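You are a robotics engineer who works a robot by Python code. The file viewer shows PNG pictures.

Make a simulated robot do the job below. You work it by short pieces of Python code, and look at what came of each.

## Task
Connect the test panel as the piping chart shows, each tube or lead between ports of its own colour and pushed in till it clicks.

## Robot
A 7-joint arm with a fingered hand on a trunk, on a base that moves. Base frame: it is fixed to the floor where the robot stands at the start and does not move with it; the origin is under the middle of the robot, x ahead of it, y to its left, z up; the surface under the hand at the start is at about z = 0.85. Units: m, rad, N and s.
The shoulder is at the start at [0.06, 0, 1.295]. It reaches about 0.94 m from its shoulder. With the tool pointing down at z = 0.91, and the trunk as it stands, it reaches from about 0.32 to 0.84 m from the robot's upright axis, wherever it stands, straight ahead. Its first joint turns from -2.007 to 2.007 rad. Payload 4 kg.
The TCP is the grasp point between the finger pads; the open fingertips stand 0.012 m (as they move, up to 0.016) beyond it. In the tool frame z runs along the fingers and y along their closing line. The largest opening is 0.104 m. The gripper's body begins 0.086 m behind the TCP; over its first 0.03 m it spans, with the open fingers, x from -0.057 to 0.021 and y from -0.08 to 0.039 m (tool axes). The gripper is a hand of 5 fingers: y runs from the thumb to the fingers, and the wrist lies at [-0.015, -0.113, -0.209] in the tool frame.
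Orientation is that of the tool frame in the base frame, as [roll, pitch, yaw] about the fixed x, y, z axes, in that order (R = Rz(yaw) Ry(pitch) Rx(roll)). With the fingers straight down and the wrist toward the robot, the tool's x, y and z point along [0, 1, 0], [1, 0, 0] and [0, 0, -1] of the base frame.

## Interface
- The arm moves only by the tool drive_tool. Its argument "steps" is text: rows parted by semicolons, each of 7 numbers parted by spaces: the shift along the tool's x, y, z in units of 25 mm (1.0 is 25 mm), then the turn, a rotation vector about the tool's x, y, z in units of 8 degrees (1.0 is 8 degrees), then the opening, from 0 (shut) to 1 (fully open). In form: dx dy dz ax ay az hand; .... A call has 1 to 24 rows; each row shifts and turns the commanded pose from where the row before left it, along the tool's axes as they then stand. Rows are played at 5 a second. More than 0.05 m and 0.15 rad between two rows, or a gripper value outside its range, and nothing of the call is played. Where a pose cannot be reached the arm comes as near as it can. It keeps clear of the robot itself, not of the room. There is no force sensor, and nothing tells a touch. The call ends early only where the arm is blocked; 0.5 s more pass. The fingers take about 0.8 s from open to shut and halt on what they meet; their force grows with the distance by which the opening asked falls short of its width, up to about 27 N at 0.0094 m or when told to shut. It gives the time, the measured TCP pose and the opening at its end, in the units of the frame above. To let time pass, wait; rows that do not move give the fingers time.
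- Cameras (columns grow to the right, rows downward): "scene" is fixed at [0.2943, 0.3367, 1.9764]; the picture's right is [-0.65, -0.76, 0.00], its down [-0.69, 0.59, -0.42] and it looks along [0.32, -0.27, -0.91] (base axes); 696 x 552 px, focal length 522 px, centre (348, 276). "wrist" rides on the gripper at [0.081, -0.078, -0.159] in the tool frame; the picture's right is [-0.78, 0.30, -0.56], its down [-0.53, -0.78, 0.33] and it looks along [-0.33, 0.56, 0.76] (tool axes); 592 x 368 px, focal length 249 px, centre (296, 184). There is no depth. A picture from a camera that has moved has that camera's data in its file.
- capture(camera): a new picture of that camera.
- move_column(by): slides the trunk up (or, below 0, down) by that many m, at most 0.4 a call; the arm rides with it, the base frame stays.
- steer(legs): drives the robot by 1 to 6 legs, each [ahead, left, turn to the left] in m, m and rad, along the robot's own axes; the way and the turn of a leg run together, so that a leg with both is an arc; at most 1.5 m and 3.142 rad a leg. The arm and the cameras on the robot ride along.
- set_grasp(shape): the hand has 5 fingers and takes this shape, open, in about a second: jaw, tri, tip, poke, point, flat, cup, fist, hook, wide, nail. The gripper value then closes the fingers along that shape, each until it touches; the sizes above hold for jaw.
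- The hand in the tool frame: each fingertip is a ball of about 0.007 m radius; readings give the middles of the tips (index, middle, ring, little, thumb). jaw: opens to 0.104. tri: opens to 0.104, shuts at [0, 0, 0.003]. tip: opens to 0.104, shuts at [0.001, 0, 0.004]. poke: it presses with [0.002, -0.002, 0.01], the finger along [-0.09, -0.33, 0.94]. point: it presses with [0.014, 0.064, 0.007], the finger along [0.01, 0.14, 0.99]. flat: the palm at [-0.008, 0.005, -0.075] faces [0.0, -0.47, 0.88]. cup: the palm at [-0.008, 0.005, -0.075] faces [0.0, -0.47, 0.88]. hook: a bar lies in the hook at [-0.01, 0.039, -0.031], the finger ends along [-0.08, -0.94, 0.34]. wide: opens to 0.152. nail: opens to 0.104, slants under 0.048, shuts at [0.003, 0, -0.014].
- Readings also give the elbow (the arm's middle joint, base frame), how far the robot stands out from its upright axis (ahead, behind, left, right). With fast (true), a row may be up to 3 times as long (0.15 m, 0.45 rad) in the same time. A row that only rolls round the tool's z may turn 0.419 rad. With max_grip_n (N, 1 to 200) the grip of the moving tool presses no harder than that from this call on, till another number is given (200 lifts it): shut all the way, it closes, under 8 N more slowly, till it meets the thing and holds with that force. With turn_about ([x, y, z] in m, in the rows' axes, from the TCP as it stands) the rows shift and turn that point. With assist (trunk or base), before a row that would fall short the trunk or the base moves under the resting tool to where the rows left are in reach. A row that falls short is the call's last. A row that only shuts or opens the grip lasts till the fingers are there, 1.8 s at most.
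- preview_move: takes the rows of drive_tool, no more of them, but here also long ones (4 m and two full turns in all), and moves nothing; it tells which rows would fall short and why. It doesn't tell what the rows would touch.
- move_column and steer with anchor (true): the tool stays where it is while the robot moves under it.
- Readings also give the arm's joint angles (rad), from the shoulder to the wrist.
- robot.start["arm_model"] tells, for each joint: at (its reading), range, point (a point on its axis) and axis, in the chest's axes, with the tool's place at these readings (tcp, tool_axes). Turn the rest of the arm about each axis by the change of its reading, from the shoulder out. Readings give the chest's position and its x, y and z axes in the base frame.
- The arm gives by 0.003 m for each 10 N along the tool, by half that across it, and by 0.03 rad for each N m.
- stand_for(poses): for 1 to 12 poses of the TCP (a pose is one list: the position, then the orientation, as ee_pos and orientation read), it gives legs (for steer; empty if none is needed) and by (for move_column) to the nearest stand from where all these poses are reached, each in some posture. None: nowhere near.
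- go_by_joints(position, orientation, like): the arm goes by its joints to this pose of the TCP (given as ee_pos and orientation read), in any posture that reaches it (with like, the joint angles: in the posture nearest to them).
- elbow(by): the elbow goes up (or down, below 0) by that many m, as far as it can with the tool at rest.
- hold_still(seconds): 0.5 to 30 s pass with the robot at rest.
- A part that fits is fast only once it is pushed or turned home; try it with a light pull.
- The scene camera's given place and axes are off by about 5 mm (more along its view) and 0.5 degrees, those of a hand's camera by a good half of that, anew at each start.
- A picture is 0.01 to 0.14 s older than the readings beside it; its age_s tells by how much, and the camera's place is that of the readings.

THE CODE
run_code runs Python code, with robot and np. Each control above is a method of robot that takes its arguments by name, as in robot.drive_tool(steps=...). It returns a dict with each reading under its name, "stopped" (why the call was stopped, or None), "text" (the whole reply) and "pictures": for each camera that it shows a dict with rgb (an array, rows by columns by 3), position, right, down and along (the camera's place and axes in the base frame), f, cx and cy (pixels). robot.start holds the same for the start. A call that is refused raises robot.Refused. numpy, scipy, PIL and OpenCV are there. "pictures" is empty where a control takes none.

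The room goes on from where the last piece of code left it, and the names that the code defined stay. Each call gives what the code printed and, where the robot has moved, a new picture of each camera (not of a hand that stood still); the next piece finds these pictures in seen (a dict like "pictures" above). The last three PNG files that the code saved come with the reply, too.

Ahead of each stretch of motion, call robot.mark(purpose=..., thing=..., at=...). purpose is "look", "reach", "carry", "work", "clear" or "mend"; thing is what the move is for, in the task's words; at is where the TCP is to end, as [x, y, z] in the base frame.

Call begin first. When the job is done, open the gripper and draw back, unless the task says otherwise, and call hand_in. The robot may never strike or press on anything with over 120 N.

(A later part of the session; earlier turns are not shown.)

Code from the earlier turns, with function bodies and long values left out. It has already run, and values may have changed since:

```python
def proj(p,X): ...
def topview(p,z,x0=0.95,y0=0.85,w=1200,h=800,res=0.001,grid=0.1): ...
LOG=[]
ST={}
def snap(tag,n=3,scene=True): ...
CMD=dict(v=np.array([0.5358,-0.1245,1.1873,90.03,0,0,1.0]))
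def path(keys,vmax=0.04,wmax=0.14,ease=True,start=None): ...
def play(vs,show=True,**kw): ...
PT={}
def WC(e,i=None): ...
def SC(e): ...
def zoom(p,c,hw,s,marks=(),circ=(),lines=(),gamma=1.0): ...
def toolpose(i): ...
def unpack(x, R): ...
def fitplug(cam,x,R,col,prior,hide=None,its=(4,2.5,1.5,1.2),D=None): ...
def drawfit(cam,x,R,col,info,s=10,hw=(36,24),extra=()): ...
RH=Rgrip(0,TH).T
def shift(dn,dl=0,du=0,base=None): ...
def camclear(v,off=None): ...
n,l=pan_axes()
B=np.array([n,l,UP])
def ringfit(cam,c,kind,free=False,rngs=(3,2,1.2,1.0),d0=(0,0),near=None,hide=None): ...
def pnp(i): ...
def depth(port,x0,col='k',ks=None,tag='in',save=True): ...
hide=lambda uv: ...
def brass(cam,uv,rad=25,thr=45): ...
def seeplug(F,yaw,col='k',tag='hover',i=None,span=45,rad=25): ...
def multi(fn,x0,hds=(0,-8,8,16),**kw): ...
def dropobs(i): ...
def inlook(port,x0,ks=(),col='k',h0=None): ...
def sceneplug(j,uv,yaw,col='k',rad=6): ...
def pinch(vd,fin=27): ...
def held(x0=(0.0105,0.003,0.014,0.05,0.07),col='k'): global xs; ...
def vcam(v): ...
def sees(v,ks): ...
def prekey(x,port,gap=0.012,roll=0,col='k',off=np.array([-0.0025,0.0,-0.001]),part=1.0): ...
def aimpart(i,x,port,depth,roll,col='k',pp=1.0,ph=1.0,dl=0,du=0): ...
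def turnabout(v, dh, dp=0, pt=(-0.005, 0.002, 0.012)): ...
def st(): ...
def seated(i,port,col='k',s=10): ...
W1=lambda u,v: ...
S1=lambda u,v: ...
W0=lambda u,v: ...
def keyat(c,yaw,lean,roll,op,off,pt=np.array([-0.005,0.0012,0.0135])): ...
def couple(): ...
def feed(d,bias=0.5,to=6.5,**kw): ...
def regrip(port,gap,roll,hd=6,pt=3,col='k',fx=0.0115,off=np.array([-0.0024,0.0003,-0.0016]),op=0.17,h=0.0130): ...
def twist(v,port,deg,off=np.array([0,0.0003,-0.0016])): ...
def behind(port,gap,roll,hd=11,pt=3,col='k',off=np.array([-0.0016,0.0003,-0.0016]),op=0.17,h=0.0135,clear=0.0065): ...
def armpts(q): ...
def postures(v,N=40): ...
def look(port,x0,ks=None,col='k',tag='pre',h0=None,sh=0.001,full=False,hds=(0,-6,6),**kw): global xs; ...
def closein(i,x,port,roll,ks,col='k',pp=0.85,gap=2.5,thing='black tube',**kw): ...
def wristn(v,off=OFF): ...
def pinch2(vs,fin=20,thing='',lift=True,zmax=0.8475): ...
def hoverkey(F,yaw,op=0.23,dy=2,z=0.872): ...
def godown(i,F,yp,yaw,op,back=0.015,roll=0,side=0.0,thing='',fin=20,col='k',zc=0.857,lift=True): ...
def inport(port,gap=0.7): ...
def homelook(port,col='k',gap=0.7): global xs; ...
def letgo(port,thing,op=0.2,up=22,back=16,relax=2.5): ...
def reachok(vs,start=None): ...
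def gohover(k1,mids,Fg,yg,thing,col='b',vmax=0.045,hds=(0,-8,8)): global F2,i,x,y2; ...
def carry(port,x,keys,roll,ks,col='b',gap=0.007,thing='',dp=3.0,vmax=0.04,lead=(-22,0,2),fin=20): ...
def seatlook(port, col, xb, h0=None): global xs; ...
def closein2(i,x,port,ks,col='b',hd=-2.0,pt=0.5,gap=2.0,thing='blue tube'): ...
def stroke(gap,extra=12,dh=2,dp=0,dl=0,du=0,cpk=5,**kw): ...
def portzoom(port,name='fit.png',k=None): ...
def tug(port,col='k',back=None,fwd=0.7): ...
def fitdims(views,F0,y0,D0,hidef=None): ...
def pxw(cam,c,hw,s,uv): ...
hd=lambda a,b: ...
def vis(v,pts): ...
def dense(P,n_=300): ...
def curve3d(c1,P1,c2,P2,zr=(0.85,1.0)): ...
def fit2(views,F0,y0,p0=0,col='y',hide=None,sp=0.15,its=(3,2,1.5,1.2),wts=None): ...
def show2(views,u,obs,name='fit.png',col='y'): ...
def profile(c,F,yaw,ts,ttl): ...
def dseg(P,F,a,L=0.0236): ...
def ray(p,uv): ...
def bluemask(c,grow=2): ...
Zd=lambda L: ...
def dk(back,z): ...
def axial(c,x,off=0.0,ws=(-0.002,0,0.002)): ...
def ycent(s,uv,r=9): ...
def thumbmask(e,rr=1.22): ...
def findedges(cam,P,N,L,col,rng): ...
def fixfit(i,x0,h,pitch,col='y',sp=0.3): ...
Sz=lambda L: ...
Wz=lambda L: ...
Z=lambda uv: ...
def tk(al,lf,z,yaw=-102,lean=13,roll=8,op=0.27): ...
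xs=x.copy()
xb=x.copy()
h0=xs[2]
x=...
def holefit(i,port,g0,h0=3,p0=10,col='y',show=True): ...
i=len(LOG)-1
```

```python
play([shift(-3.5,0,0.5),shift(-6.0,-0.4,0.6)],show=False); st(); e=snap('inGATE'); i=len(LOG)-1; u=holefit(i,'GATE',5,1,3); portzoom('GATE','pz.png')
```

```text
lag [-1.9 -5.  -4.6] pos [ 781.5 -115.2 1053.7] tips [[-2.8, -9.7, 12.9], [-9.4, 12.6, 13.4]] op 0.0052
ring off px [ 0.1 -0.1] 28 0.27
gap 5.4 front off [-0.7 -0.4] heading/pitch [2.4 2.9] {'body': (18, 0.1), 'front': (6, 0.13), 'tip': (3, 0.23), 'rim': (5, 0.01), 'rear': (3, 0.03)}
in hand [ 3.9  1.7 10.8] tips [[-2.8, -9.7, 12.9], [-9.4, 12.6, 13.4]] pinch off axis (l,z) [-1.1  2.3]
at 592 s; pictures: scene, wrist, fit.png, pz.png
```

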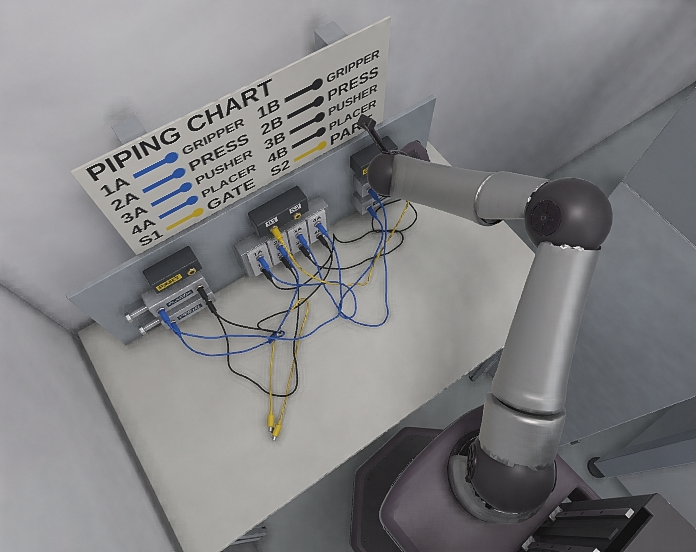

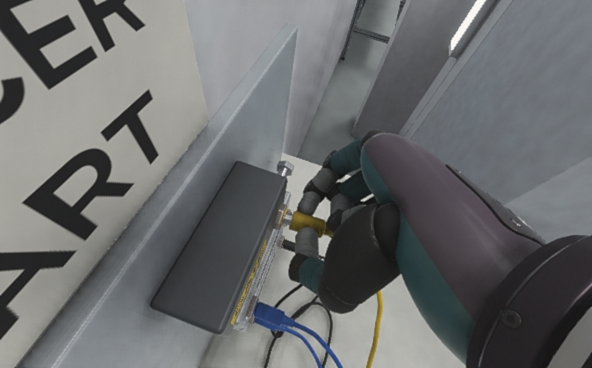

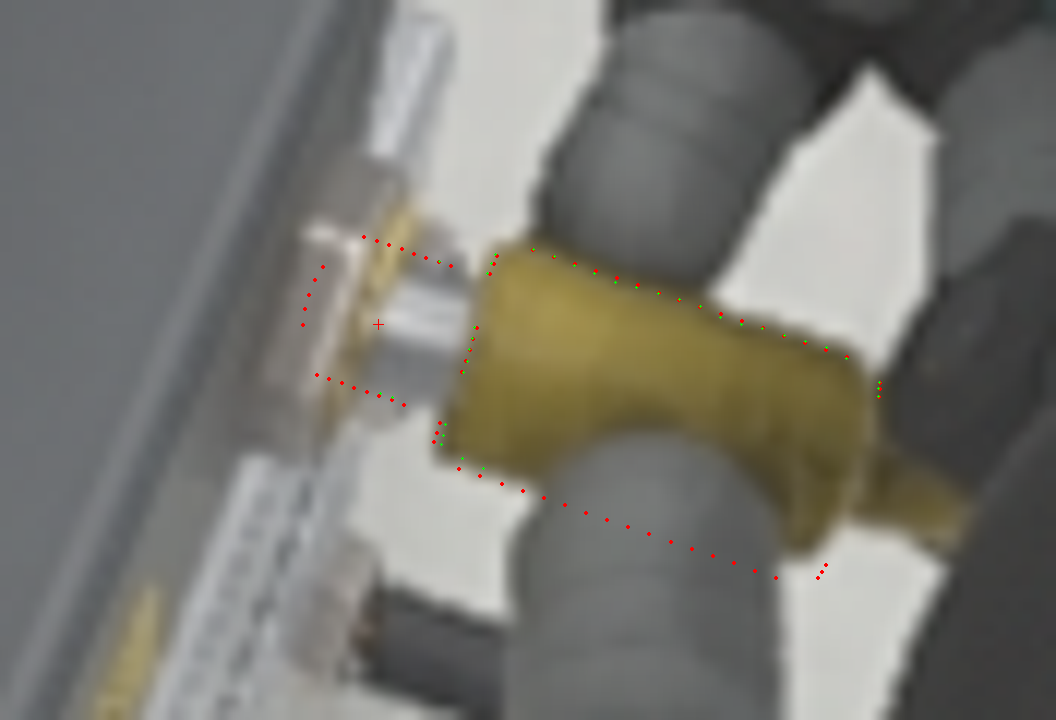

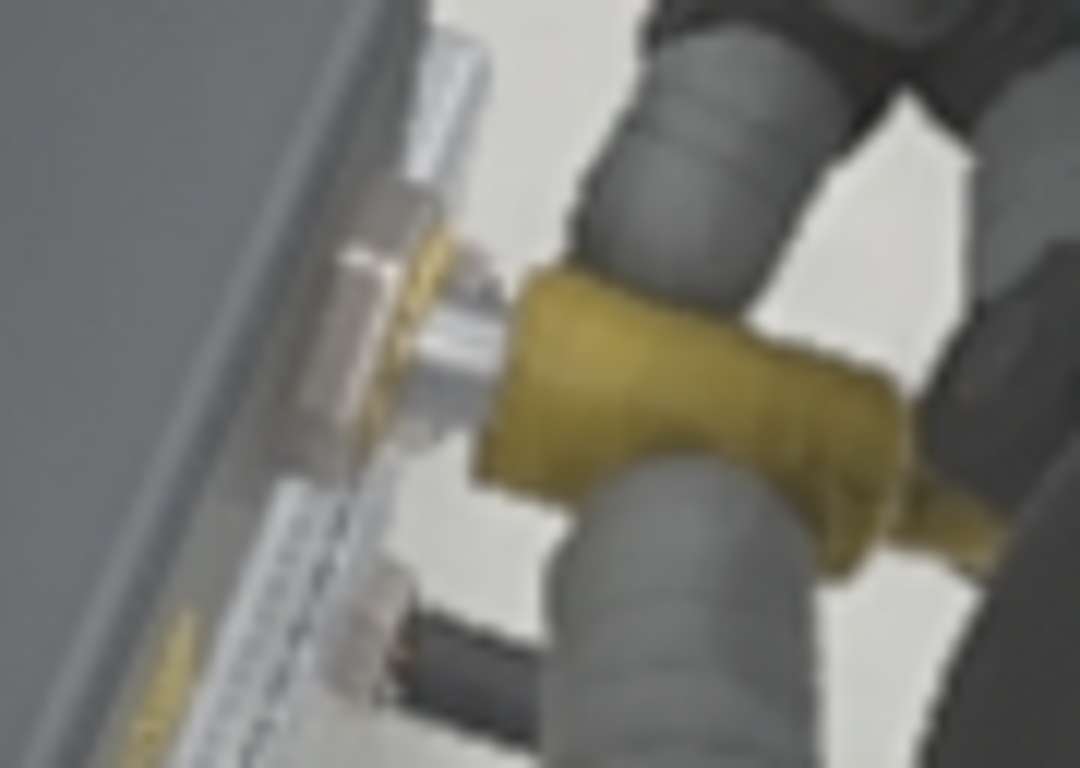

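```python
play([shift(0.5,1.3,0.7),shift(2.5,2.2,0.9)],show=False); st(); e=snap('inGATE'); i=len(LOG)-1; u=holefit(i,'GATE',5,0,2); portzoom('GATE','pz.png')
```

```text
lag [-4.7 -5.4 -5.4] pos [ 781.2 -113.3 1053.8] tips [[-1.9, -9.2, 11.9], [-9.4, 12.6, 13.4]] op 0.0051
ring off px [0.9 0.2] 32 0.19
gap 5.2 front off [-0.8 -0.3] heading/pitch [1.2 1.5] {'body': (19, 0.13), 'front': (5, 0.27), 'tip': (2, -0.07), 'rim': (5, 0.01), 'rear': (3, 0.73)}
in hand [ 4.5  1.5 10.3] tips [[-1.9, -9.2, 11.9], [-9.4, 12.6, 13.4]] pinch off axis (l,z) [-0.7  2.5]
at 593 s; pictures: scene, wrist, fit.png, pz.png
```

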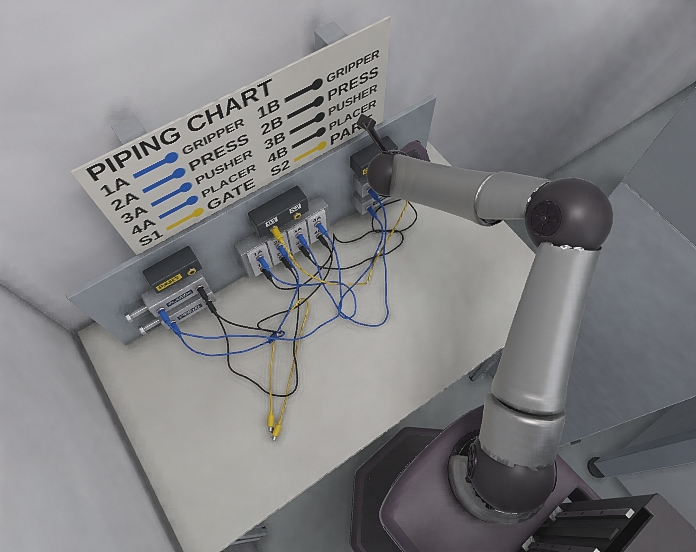

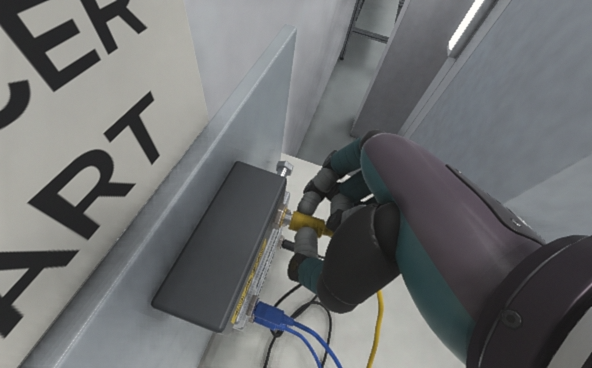

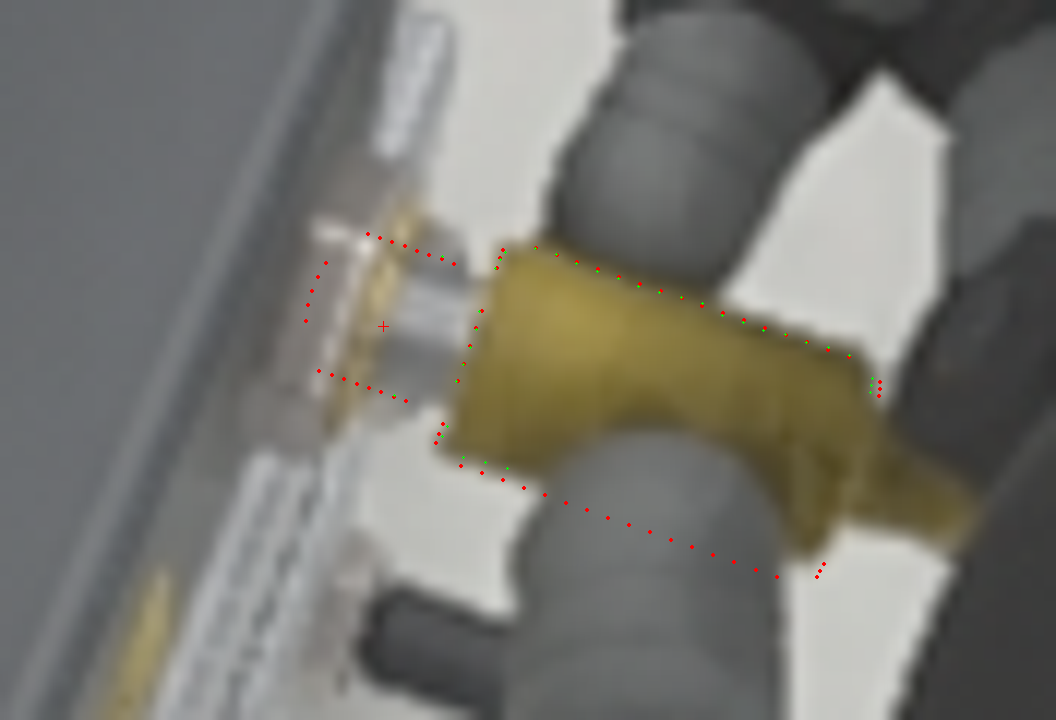

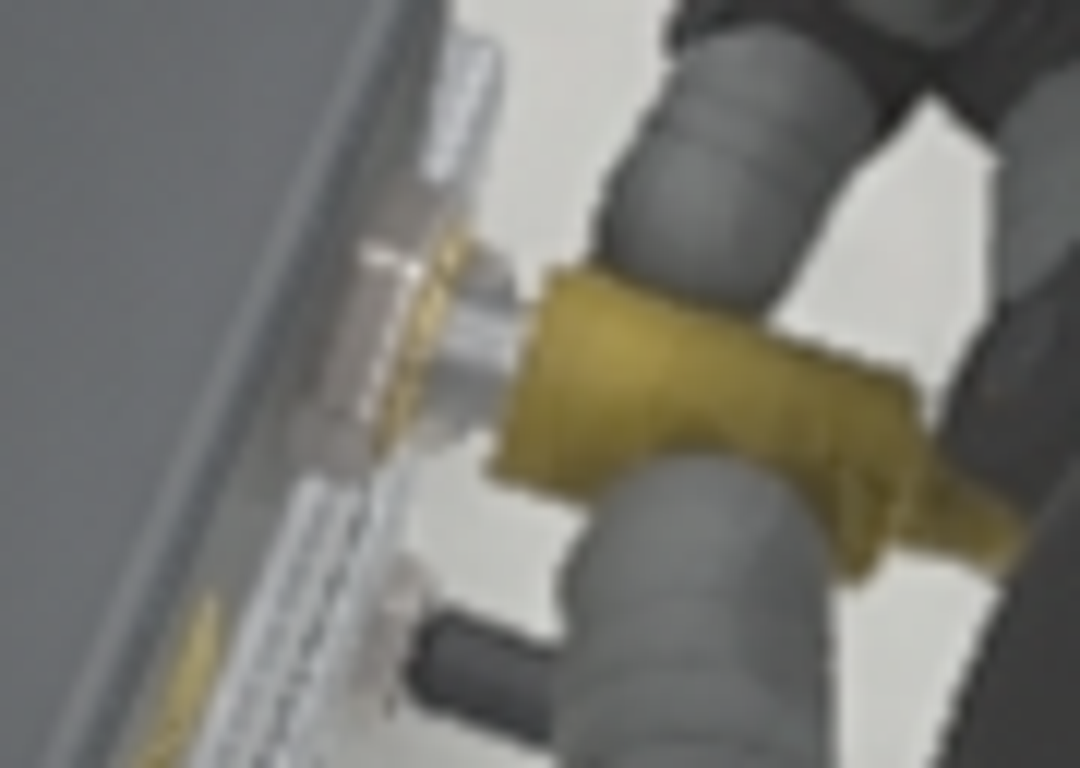

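```python
b=shift(-3.0,-2.8,-2.4); o=b.copy(); o[6]=0.18
c=PT['GATE']-(5.2+17)*1e-3*n+np.array([0,0,0.001])
vr=keyat(c,-11.5,28,0,0.18,B.T@np.array([-0.0005,-0.0015,-0.0012]),pt=np.array([-0.0045,0.0012,0.0136])); print((B@(vr[:3]-b[:3])*1e3).round(1),camclear(shift(18,base=vr)))
robot.mark(purpose='mend',thing='yellow lead in port GATE: grip further back',at=[float(a) for a in vr[:3]])
play([b],show=False); play([o],show=False,max_grip_n=200); play(path([vr],vmax=0.006),show=False); st()
e=snap('inGATE'); i=len(LOG)-1; u=holefit(i,'GATE',5.2,0,2)
```

```text
[-11.1  -0.2  -3.7] 28.1
lag [ 0.5 -1.4 -2.6] pos [ 772.4 -112.4 1050.5] tips [[-4.7, -17.9, 11.8], [-5.7, 18.1, 13.7]] op 0.0201
ring off px [-2.  -0.9] 40 0.32
gap 5.0 front off [-4.6 -8.5] heading/pitch [1.6 1.3] {'body': (32, 0.21), 'front': (6, -0.04), 'tip': (4, -0.07), 'rim': (5, -0.08), 'rear': (6, -0.19)}
in hand [14.8 -1.8  6. ] tips [[-4.7, -17.9, 11.8], [-5.7, 18.1, 13.7]] pinch off axis (l,z) [-0.9 -1.1]
at 596 s; pictures: scene, wrist, fit.png
```

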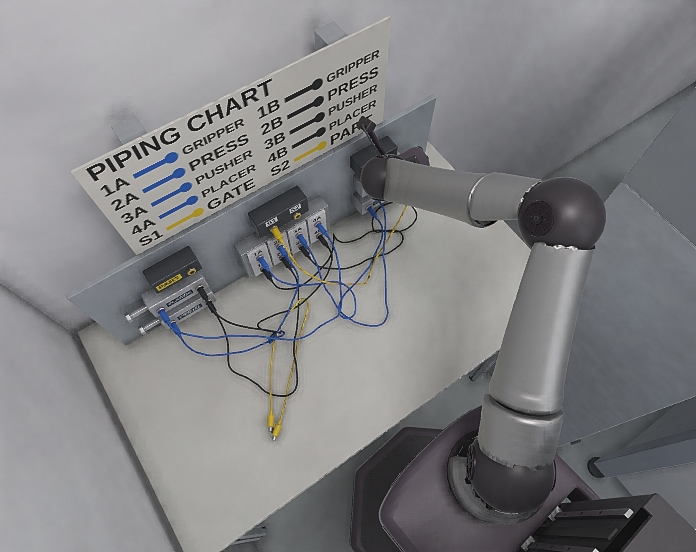

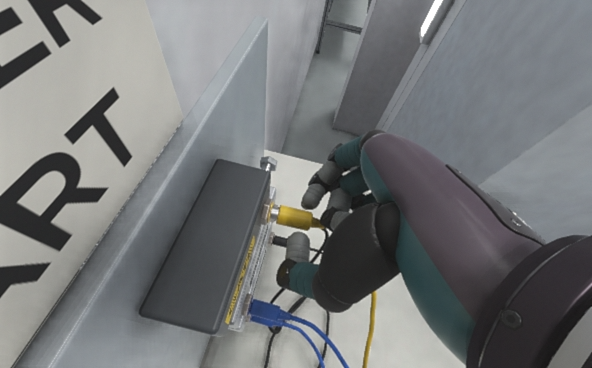

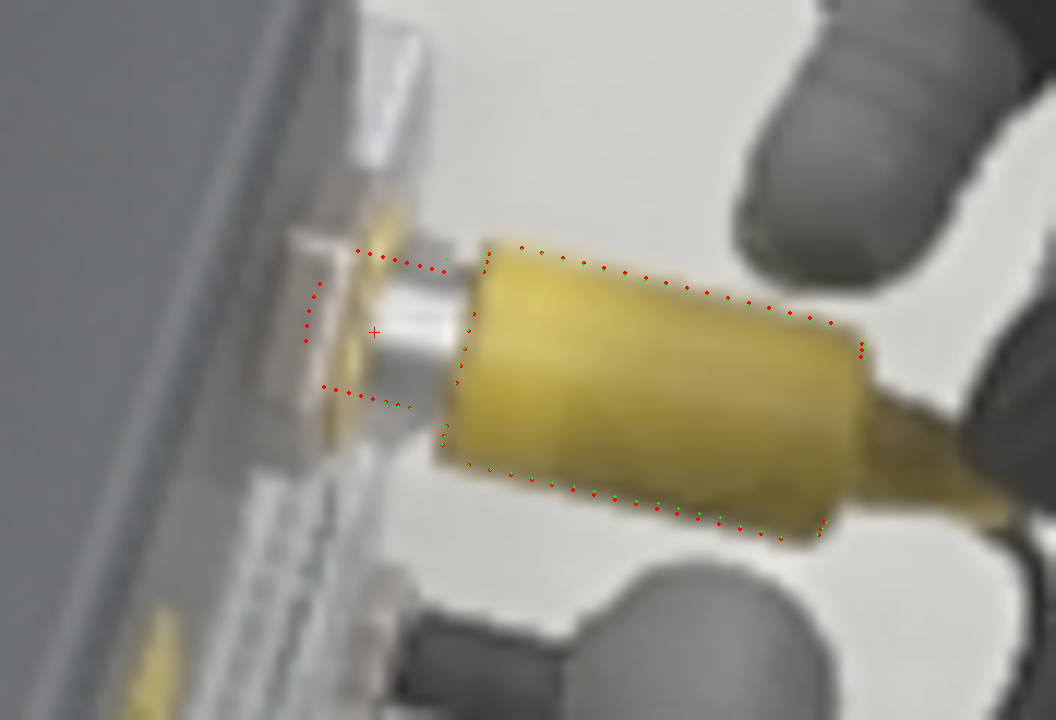

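```python
v1=shift(3.0,0.3,2.0); v2=v1.copy(); v2[6]=0
play([v1],show=False); play([v2],max_grip_n=5,show=False); play([v2],max_grip_n=25,show=False); st()
e=snap('inGATE'); i=len(LOG)-1; u=holefit(i,'GATE',5.0,0,1); portzoom('GATE','pz.png')
```

```text
lag [-1.1 -1.3 -1.8] pos [ 773.7 -111.9 1053.3] tips [[-2.6, -9.7, 13.1], [-5.0, 13.4, 14.9]] op 0.008
ring off px [-0.9 -0.6] 37 0.26
gap 5.4 front off [ 0.3 -0.8] heading/pitch [-3.5  6.2] {'body': (21, 0.34), 'front': (6, 0.3), 'tip': (3, -0.53), 'rim': (5, -0.01), 'rear': (1, 1.29)}
in hand [11.6  2.  10.7] tips [[-2.6, -9.7, 13.1], [-5.0, 13.4, 14.9]] pinch off axis (l,z) [1.5 3. ]
at 599 s; pictures: scene, wrist, fit.png, pz.png
```

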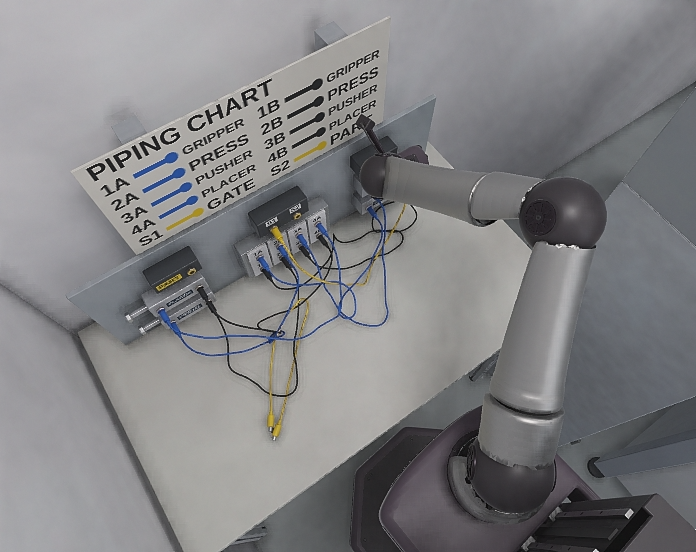

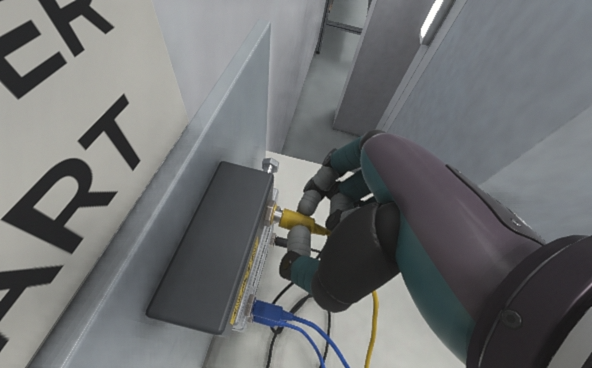

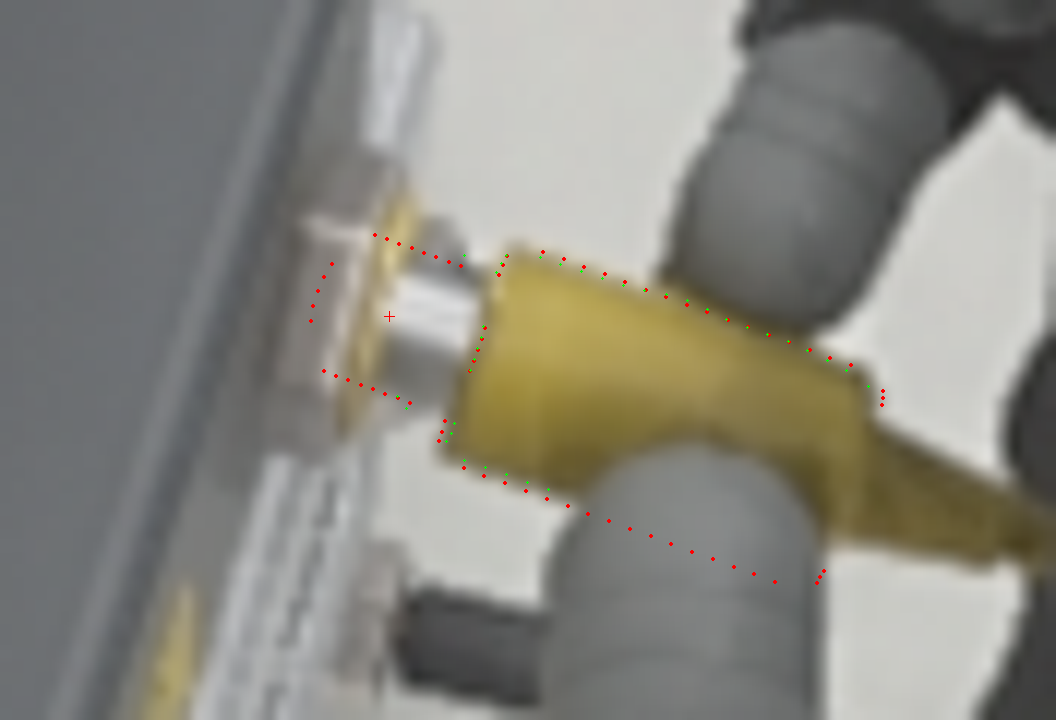

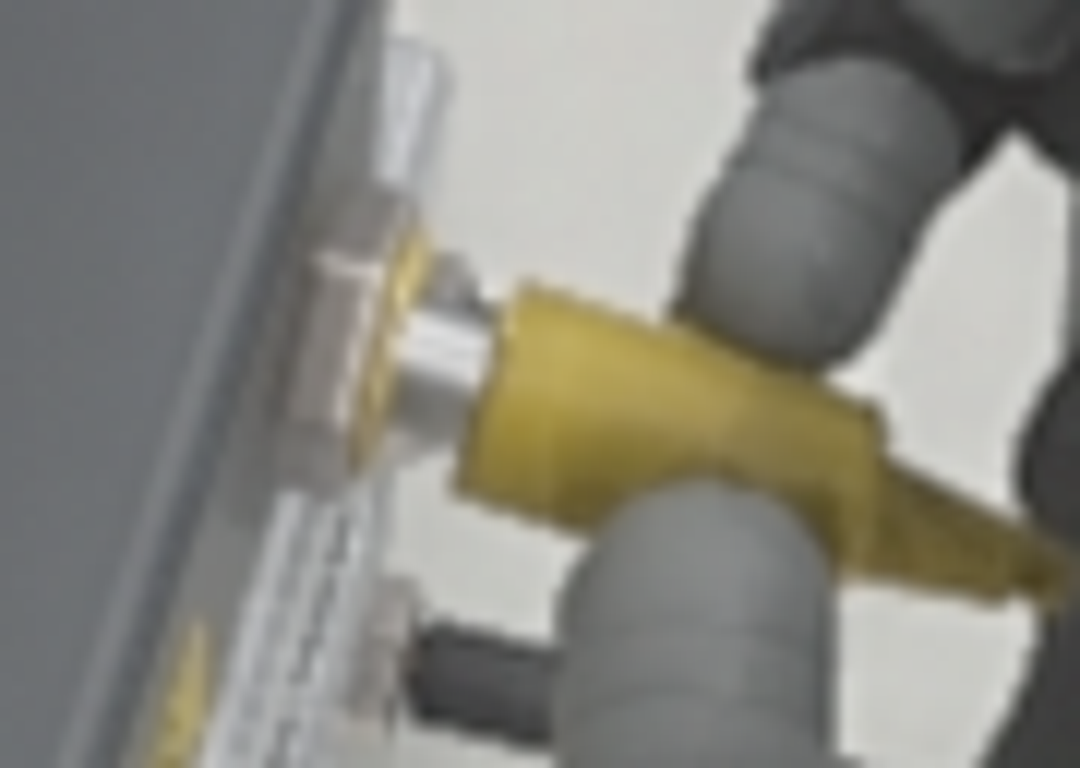

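```python
import inspect
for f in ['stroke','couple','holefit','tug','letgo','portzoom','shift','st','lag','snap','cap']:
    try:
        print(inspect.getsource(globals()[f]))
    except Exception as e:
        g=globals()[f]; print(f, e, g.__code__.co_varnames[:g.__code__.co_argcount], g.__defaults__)
print(CMD['v']); st(); print(len(LOG))
```

```text
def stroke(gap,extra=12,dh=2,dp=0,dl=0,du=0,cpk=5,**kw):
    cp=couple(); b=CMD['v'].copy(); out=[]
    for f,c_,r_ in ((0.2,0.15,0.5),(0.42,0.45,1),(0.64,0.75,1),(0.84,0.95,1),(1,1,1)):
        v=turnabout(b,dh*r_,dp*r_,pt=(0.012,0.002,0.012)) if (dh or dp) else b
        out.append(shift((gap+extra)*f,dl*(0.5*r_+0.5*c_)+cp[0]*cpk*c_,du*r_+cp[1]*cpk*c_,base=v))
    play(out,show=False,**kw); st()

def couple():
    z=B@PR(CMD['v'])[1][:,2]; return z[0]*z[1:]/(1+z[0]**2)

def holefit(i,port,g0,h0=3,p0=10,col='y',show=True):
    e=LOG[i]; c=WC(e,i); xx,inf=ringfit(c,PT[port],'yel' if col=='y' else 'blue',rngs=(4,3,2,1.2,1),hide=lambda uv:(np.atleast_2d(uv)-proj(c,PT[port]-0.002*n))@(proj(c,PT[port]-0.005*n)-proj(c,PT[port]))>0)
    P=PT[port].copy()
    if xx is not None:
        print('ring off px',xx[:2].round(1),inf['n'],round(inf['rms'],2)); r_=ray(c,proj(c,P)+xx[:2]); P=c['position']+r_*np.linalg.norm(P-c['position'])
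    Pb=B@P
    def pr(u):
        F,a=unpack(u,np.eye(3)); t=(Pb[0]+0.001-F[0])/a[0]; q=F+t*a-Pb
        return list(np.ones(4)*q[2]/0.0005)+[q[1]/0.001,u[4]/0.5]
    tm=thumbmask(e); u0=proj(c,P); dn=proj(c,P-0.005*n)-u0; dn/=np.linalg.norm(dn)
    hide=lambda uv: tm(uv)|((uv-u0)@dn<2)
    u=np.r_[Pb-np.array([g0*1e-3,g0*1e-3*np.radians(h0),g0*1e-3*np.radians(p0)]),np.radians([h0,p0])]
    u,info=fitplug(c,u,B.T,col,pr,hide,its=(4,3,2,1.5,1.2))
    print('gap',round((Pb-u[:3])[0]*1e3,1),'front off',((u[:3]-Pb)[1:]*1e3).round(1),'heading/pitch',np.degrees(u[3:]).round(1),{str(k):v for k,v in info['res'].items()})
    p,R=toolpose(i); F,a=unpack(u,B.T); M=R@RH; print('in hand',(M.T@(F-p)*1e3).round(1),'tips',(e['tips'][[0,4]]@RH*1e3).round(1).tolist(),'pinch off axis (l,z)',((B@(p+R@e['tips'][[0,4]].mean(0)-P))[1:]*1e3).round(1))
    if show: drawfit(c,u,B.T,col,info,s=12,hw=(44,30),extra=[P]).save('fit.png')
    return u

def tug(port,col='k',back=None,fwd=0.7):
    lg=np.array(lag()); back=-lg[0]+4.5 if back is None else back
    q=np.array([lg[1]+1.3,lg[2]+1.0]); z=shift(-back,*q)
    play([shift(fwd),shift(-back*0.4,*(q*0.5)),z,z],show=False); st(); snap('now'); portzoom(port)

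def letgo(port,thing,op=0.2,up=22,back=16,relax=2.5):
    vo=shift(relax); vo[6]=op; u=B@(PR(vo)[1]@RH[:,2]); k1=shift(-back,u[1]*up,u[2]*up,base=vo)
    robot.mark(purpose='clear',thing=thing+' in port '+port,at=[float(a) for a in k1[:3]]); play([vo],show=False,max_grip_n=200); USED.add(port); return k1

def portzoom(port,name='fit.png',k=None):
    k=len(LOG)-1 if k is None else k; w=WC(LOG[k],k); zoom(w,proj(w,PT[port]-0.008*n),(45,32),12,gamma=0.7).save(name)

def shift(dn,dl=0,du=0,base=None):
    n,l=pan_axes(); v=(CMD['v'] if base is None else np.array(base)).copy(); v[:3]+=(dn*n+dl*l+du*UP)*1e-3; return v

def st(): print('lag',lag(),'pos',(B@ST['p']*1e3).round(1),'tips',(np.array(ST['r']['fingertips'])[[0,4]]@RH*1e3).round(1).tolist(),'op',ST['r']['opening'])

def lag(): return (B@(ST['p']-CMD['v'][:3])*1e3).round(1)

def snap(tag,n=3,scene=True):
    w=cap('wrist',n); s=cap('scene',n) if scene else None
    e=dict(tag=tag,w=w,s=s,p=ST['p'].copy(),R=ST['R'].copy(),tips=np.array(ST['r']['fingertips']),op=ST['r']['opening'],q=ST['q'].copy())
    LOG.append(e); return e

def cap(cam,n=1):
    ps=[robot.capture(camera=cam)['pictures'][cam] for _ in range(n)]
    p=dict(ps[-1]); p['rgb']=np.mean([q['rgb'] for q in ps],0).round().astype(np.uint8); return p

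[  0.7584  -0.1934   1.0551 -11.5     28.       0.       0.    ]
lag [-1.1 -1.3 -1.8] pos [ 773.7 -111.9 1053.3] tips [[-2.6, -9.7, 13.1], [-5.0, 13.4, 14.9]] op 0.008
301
at 599 s; pictures: none, as the robot has not moved
```

```python
e=snap('gate-pre'); i=len(LOG)-1
u=holefit(i,'GATE',5.5,-3,6)
from PIL import Image
Image.fromarray(e['w']['rgb']).resize((1184,736)).save('w.png')
```

```text
ring off px [-0.9 -0.5] 37 0.24
gap 5.4 front off [ 0.2 -0.7] heading/pitch [-3.8  5.6] {'body': (21, 0.39), 'front': (6, 0.21), 'tip': (3, -0.89), 'rim': (5, -0.02)}
in hand [11.5  2.  10.7] tips [[-2.6, -9.7, 13.1], [-5.0, 13.4, 14.9]] pinch off axis (l,z) [1.5 3.1]
at 599 s; pictures: fit.png, w.png
```

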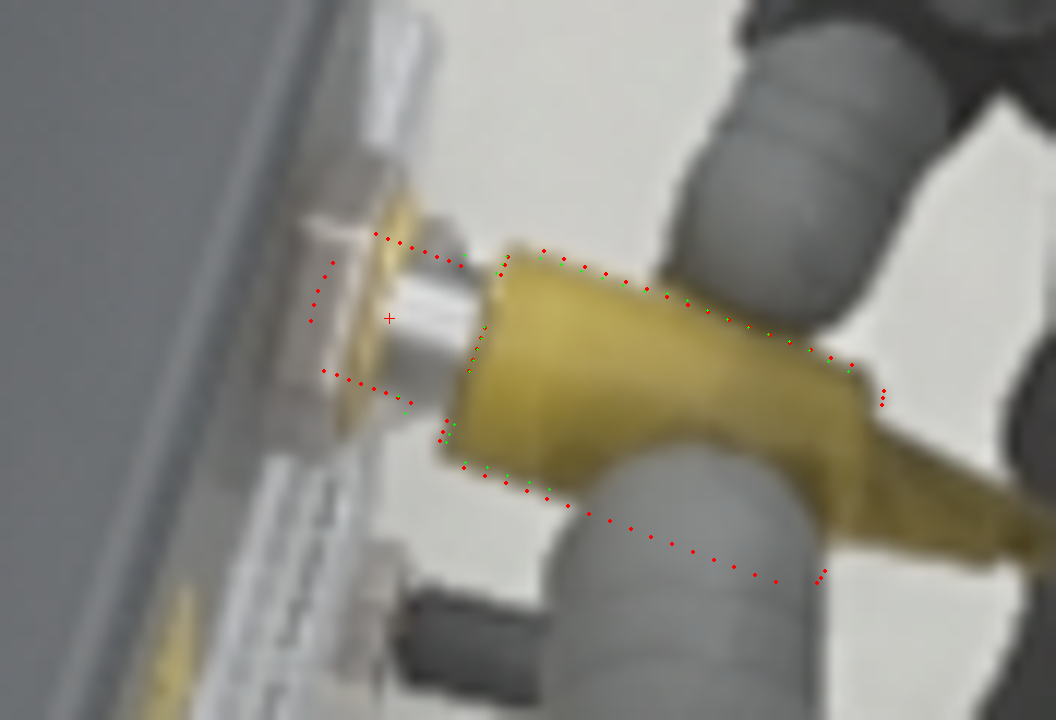

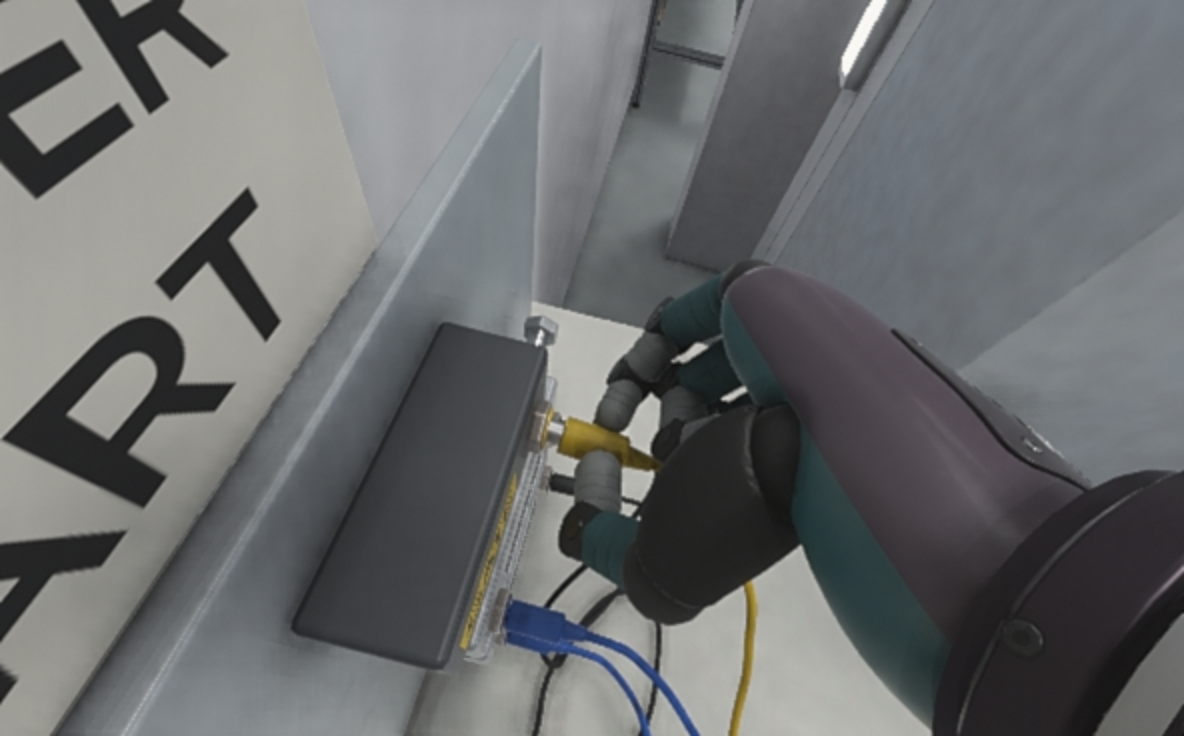

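```python
robot.mark(purpose='work',thing='yellow lead plug into port GATE',at=[float(a) for a in shift(5.4,0,2)[:3]])
play([shift(0.5,-0.2,2.0)],show=False)
stroke(4.9,10,dh=0,dl=-0.2,du=0,cpk=3.8,max_grip_n=25)
e=snap('gate-2'); i=len(LOG)-1
u=holefit(i,'GATE',1.5,-3,2)
```

```text
lag [-7.6 -1.7 -1.6] pos [ 782.7 -112.8 1054.2] tips [[-2.6, -9.7, 13.1], [-7.7, 12.0, 13.6]] op 0.0058
gap 4.3 front off [-1.2 -4. ] heading/pitch [15.7 35.9] {'rear': (3, 0.01), 'body': (18, 0.04)}
in hand [ 3.3 -0.1  7.1] tips [[-2.6, -9.7, 13.1], [-7.7, 12.0, 13.6]] pinch off axis (l,z) [0.8 2.6]
at 601 s; pictures: scene, wrist, fit.png
```

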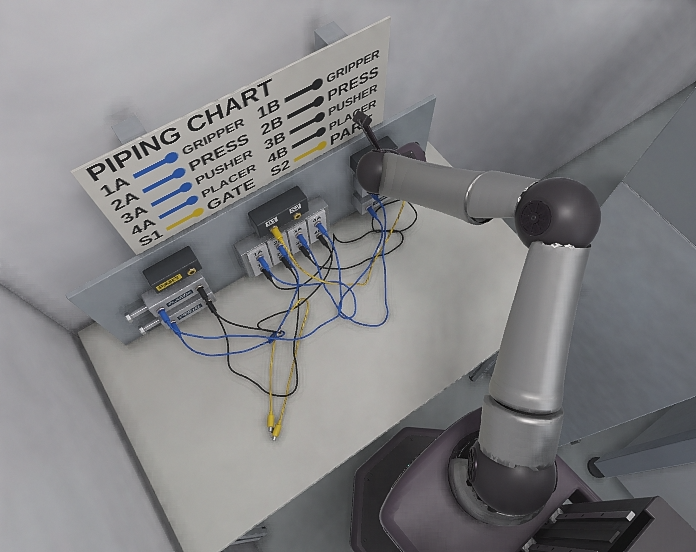

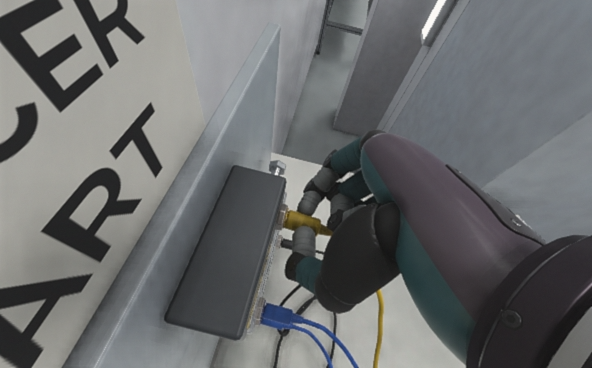

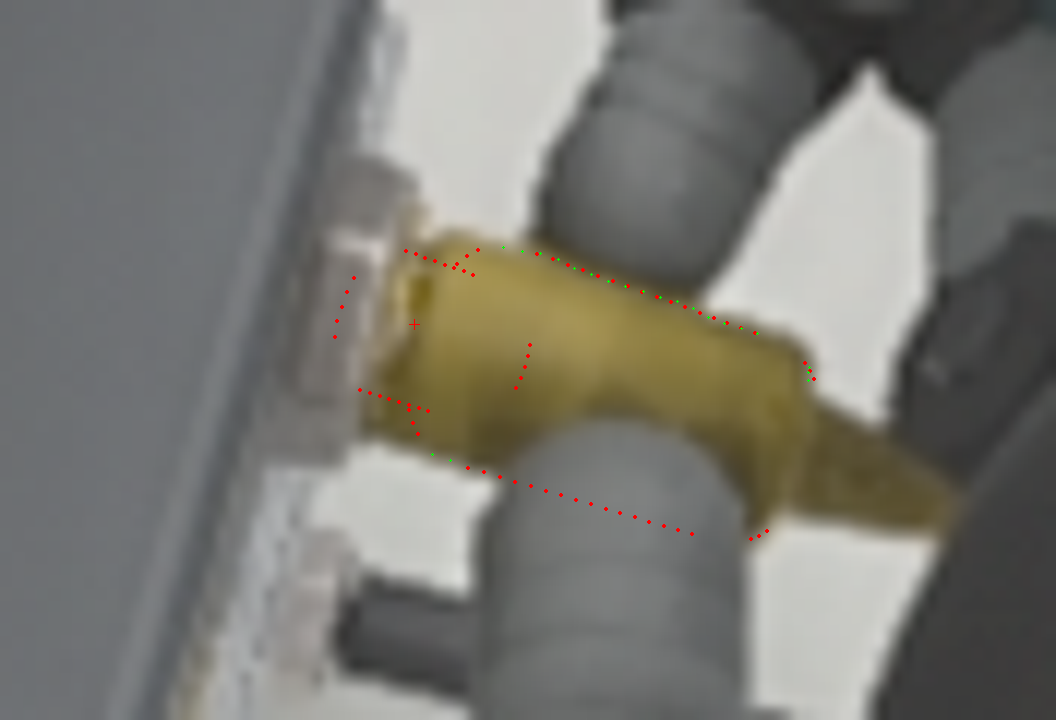

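```python
robot.mark(purpose='work',thing='light pull on yellow plug in port GATE',at=[float(a) for a in shift(-9)[:3]])
tug('GATE','y',fwd=1.5)
```

```text
lag [ 3.  -1.4 -2.9] pos [ 781.2 -113.  1052.3] tips [[-2.6, -9.7, 13.1], [-5.7, 13.3, 14.0]] op 0.0053
at 602 s; pictures: scene, wrist, fit.png
```

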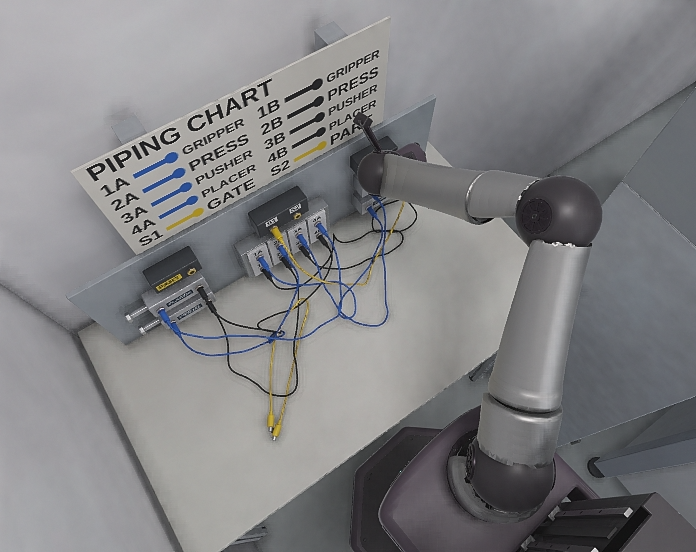

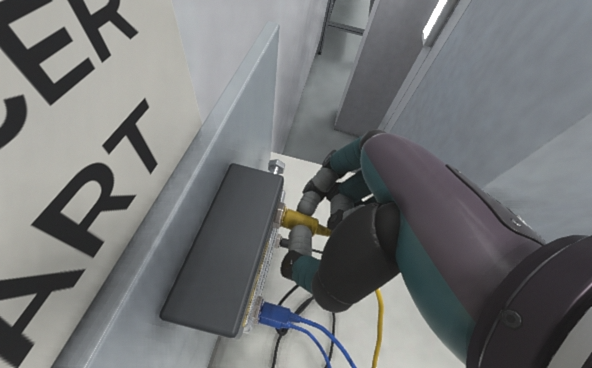

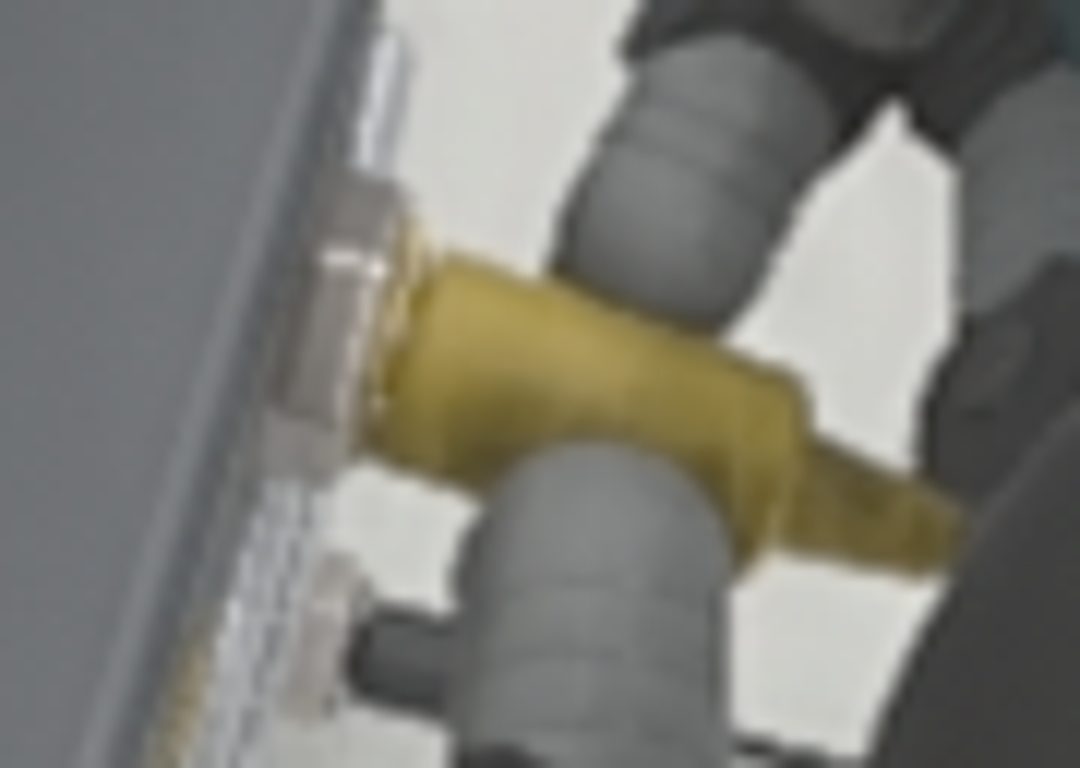

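```python
e=snap('y1',n=6); i=len(LOG)-1; s=SC(LOG[i])
im=topview(s,0.855,x0=0.88,y0=0.58,w=1300,h=860,res=0.0005,grid=0.05); im.save('top.png')
zoom(s,proj(s,np.array([0.53,0.335,0.856])),(30,36),14).save('z.png')
print(n,l)
```

```text
[ 0.9942 -0.1077  0.    ] [0.1077 0.9942 0.    ]
at 602 s; pictures: top.png, z.png
```

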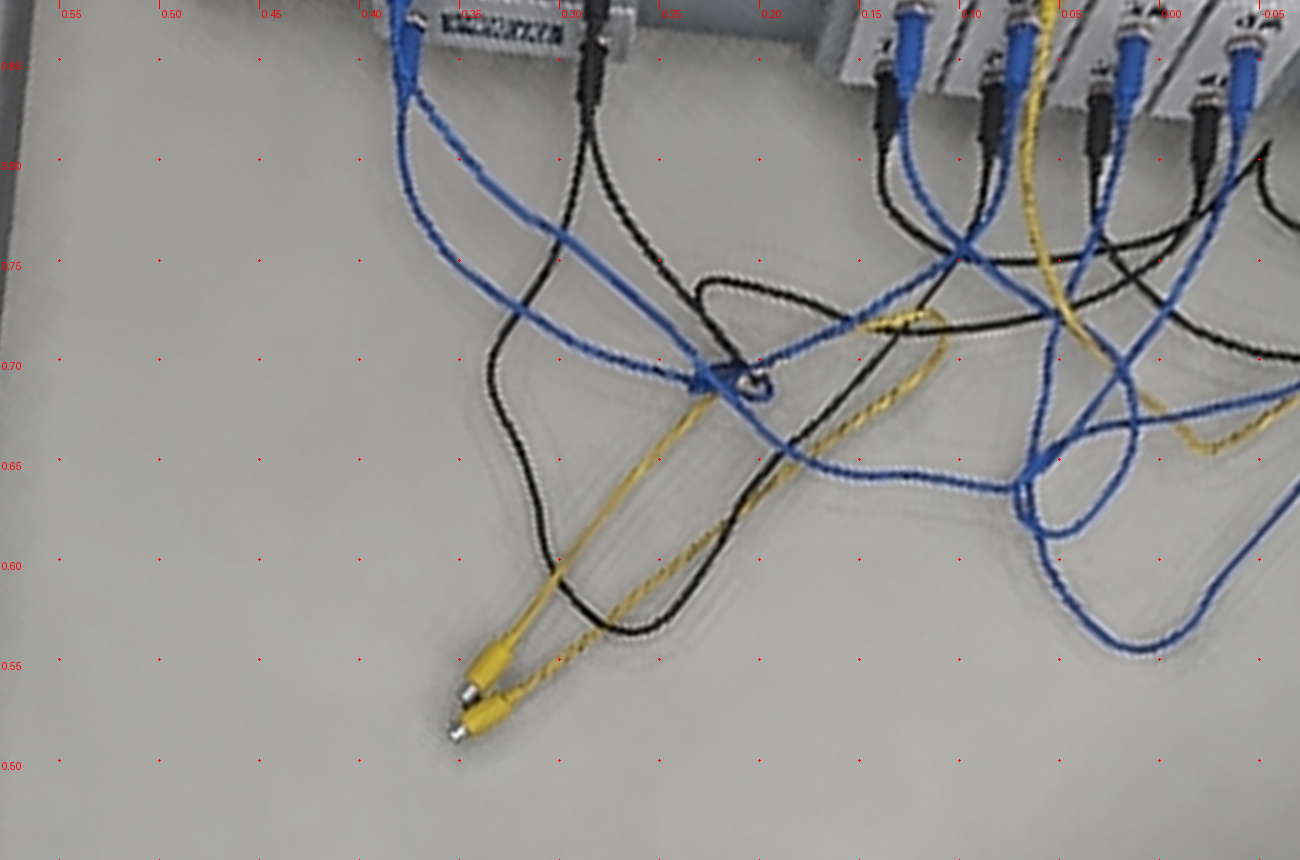

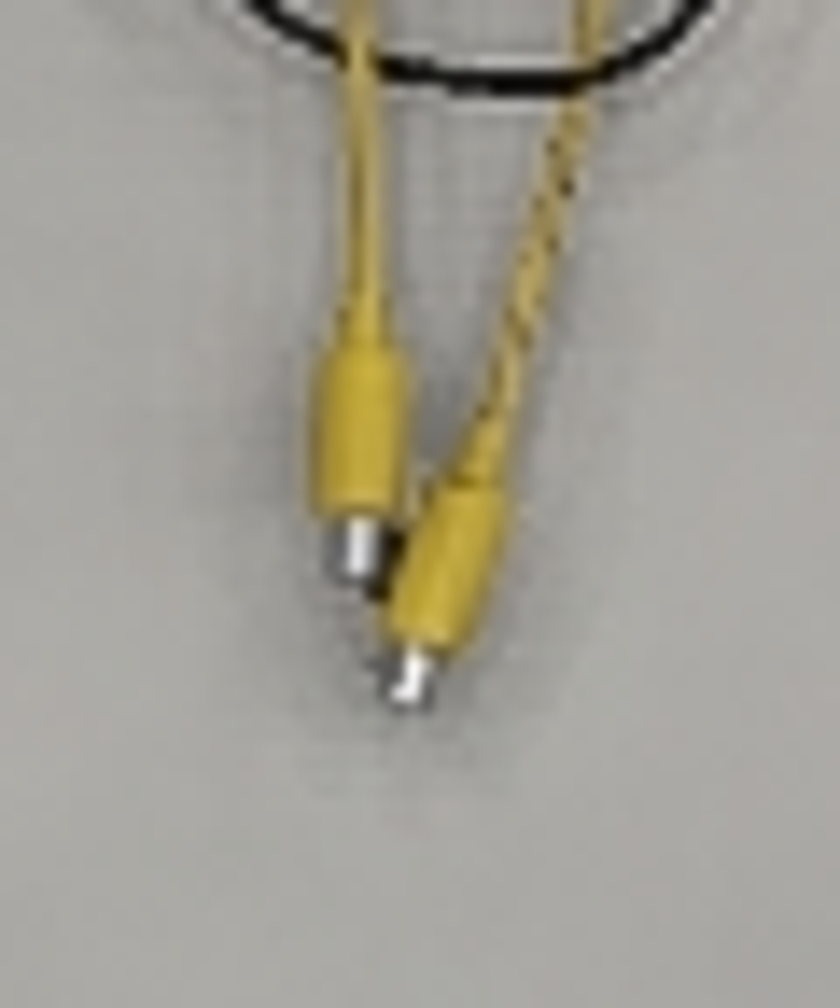

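```python
e=snap('y1',n=10); i=len(LOG)-1; s=SC(LOG[i])
zoom(s,proj(s,np.array([0.68,0.19,0.86])),(55,45),11).save('z.png')
K=np.array([0.685,0.215,0.865])
for k in range(255,len(LOG)):
    w=WC(LOG[k],k); dd=K-w['position']; uv=proj(w,K)
    if dd@w['along']>0.02 and 0<uv[0]<592 and 0<uv[1]<368: print(k,LOG[k]['tag'],uv.round(0),round(np.linalg.norm(dd),3),LOG[k]['p'].round(3))
print(np.array(ST['r']['fingertips'])@RH*1e3)
```

```text
265 chover [428. 294.] 0.248 [0.649 0.094 0.877]
266 cheld [425. 297.] 0.254 [0.647 0.094 0.88 ]
268 hover [580. 263.] 0.31 [0.553 0.025 0.874]
272 held [589. 254.] 0.302 [0.561 0.025 0.861]
288 a2grip [576. 336.] 0.355 [ 0.645 -0.05   0.846]
[[ -2.6261  -9.7     13.1485]
 [-36.7746   1.9     46.8955]
 [-54.4569   4.      42.922 ]
 [-67.1197   6.3     42.6548]
 [ -5.6813  13.3     14.0404]]
at 602 s; pictures: z.png
```

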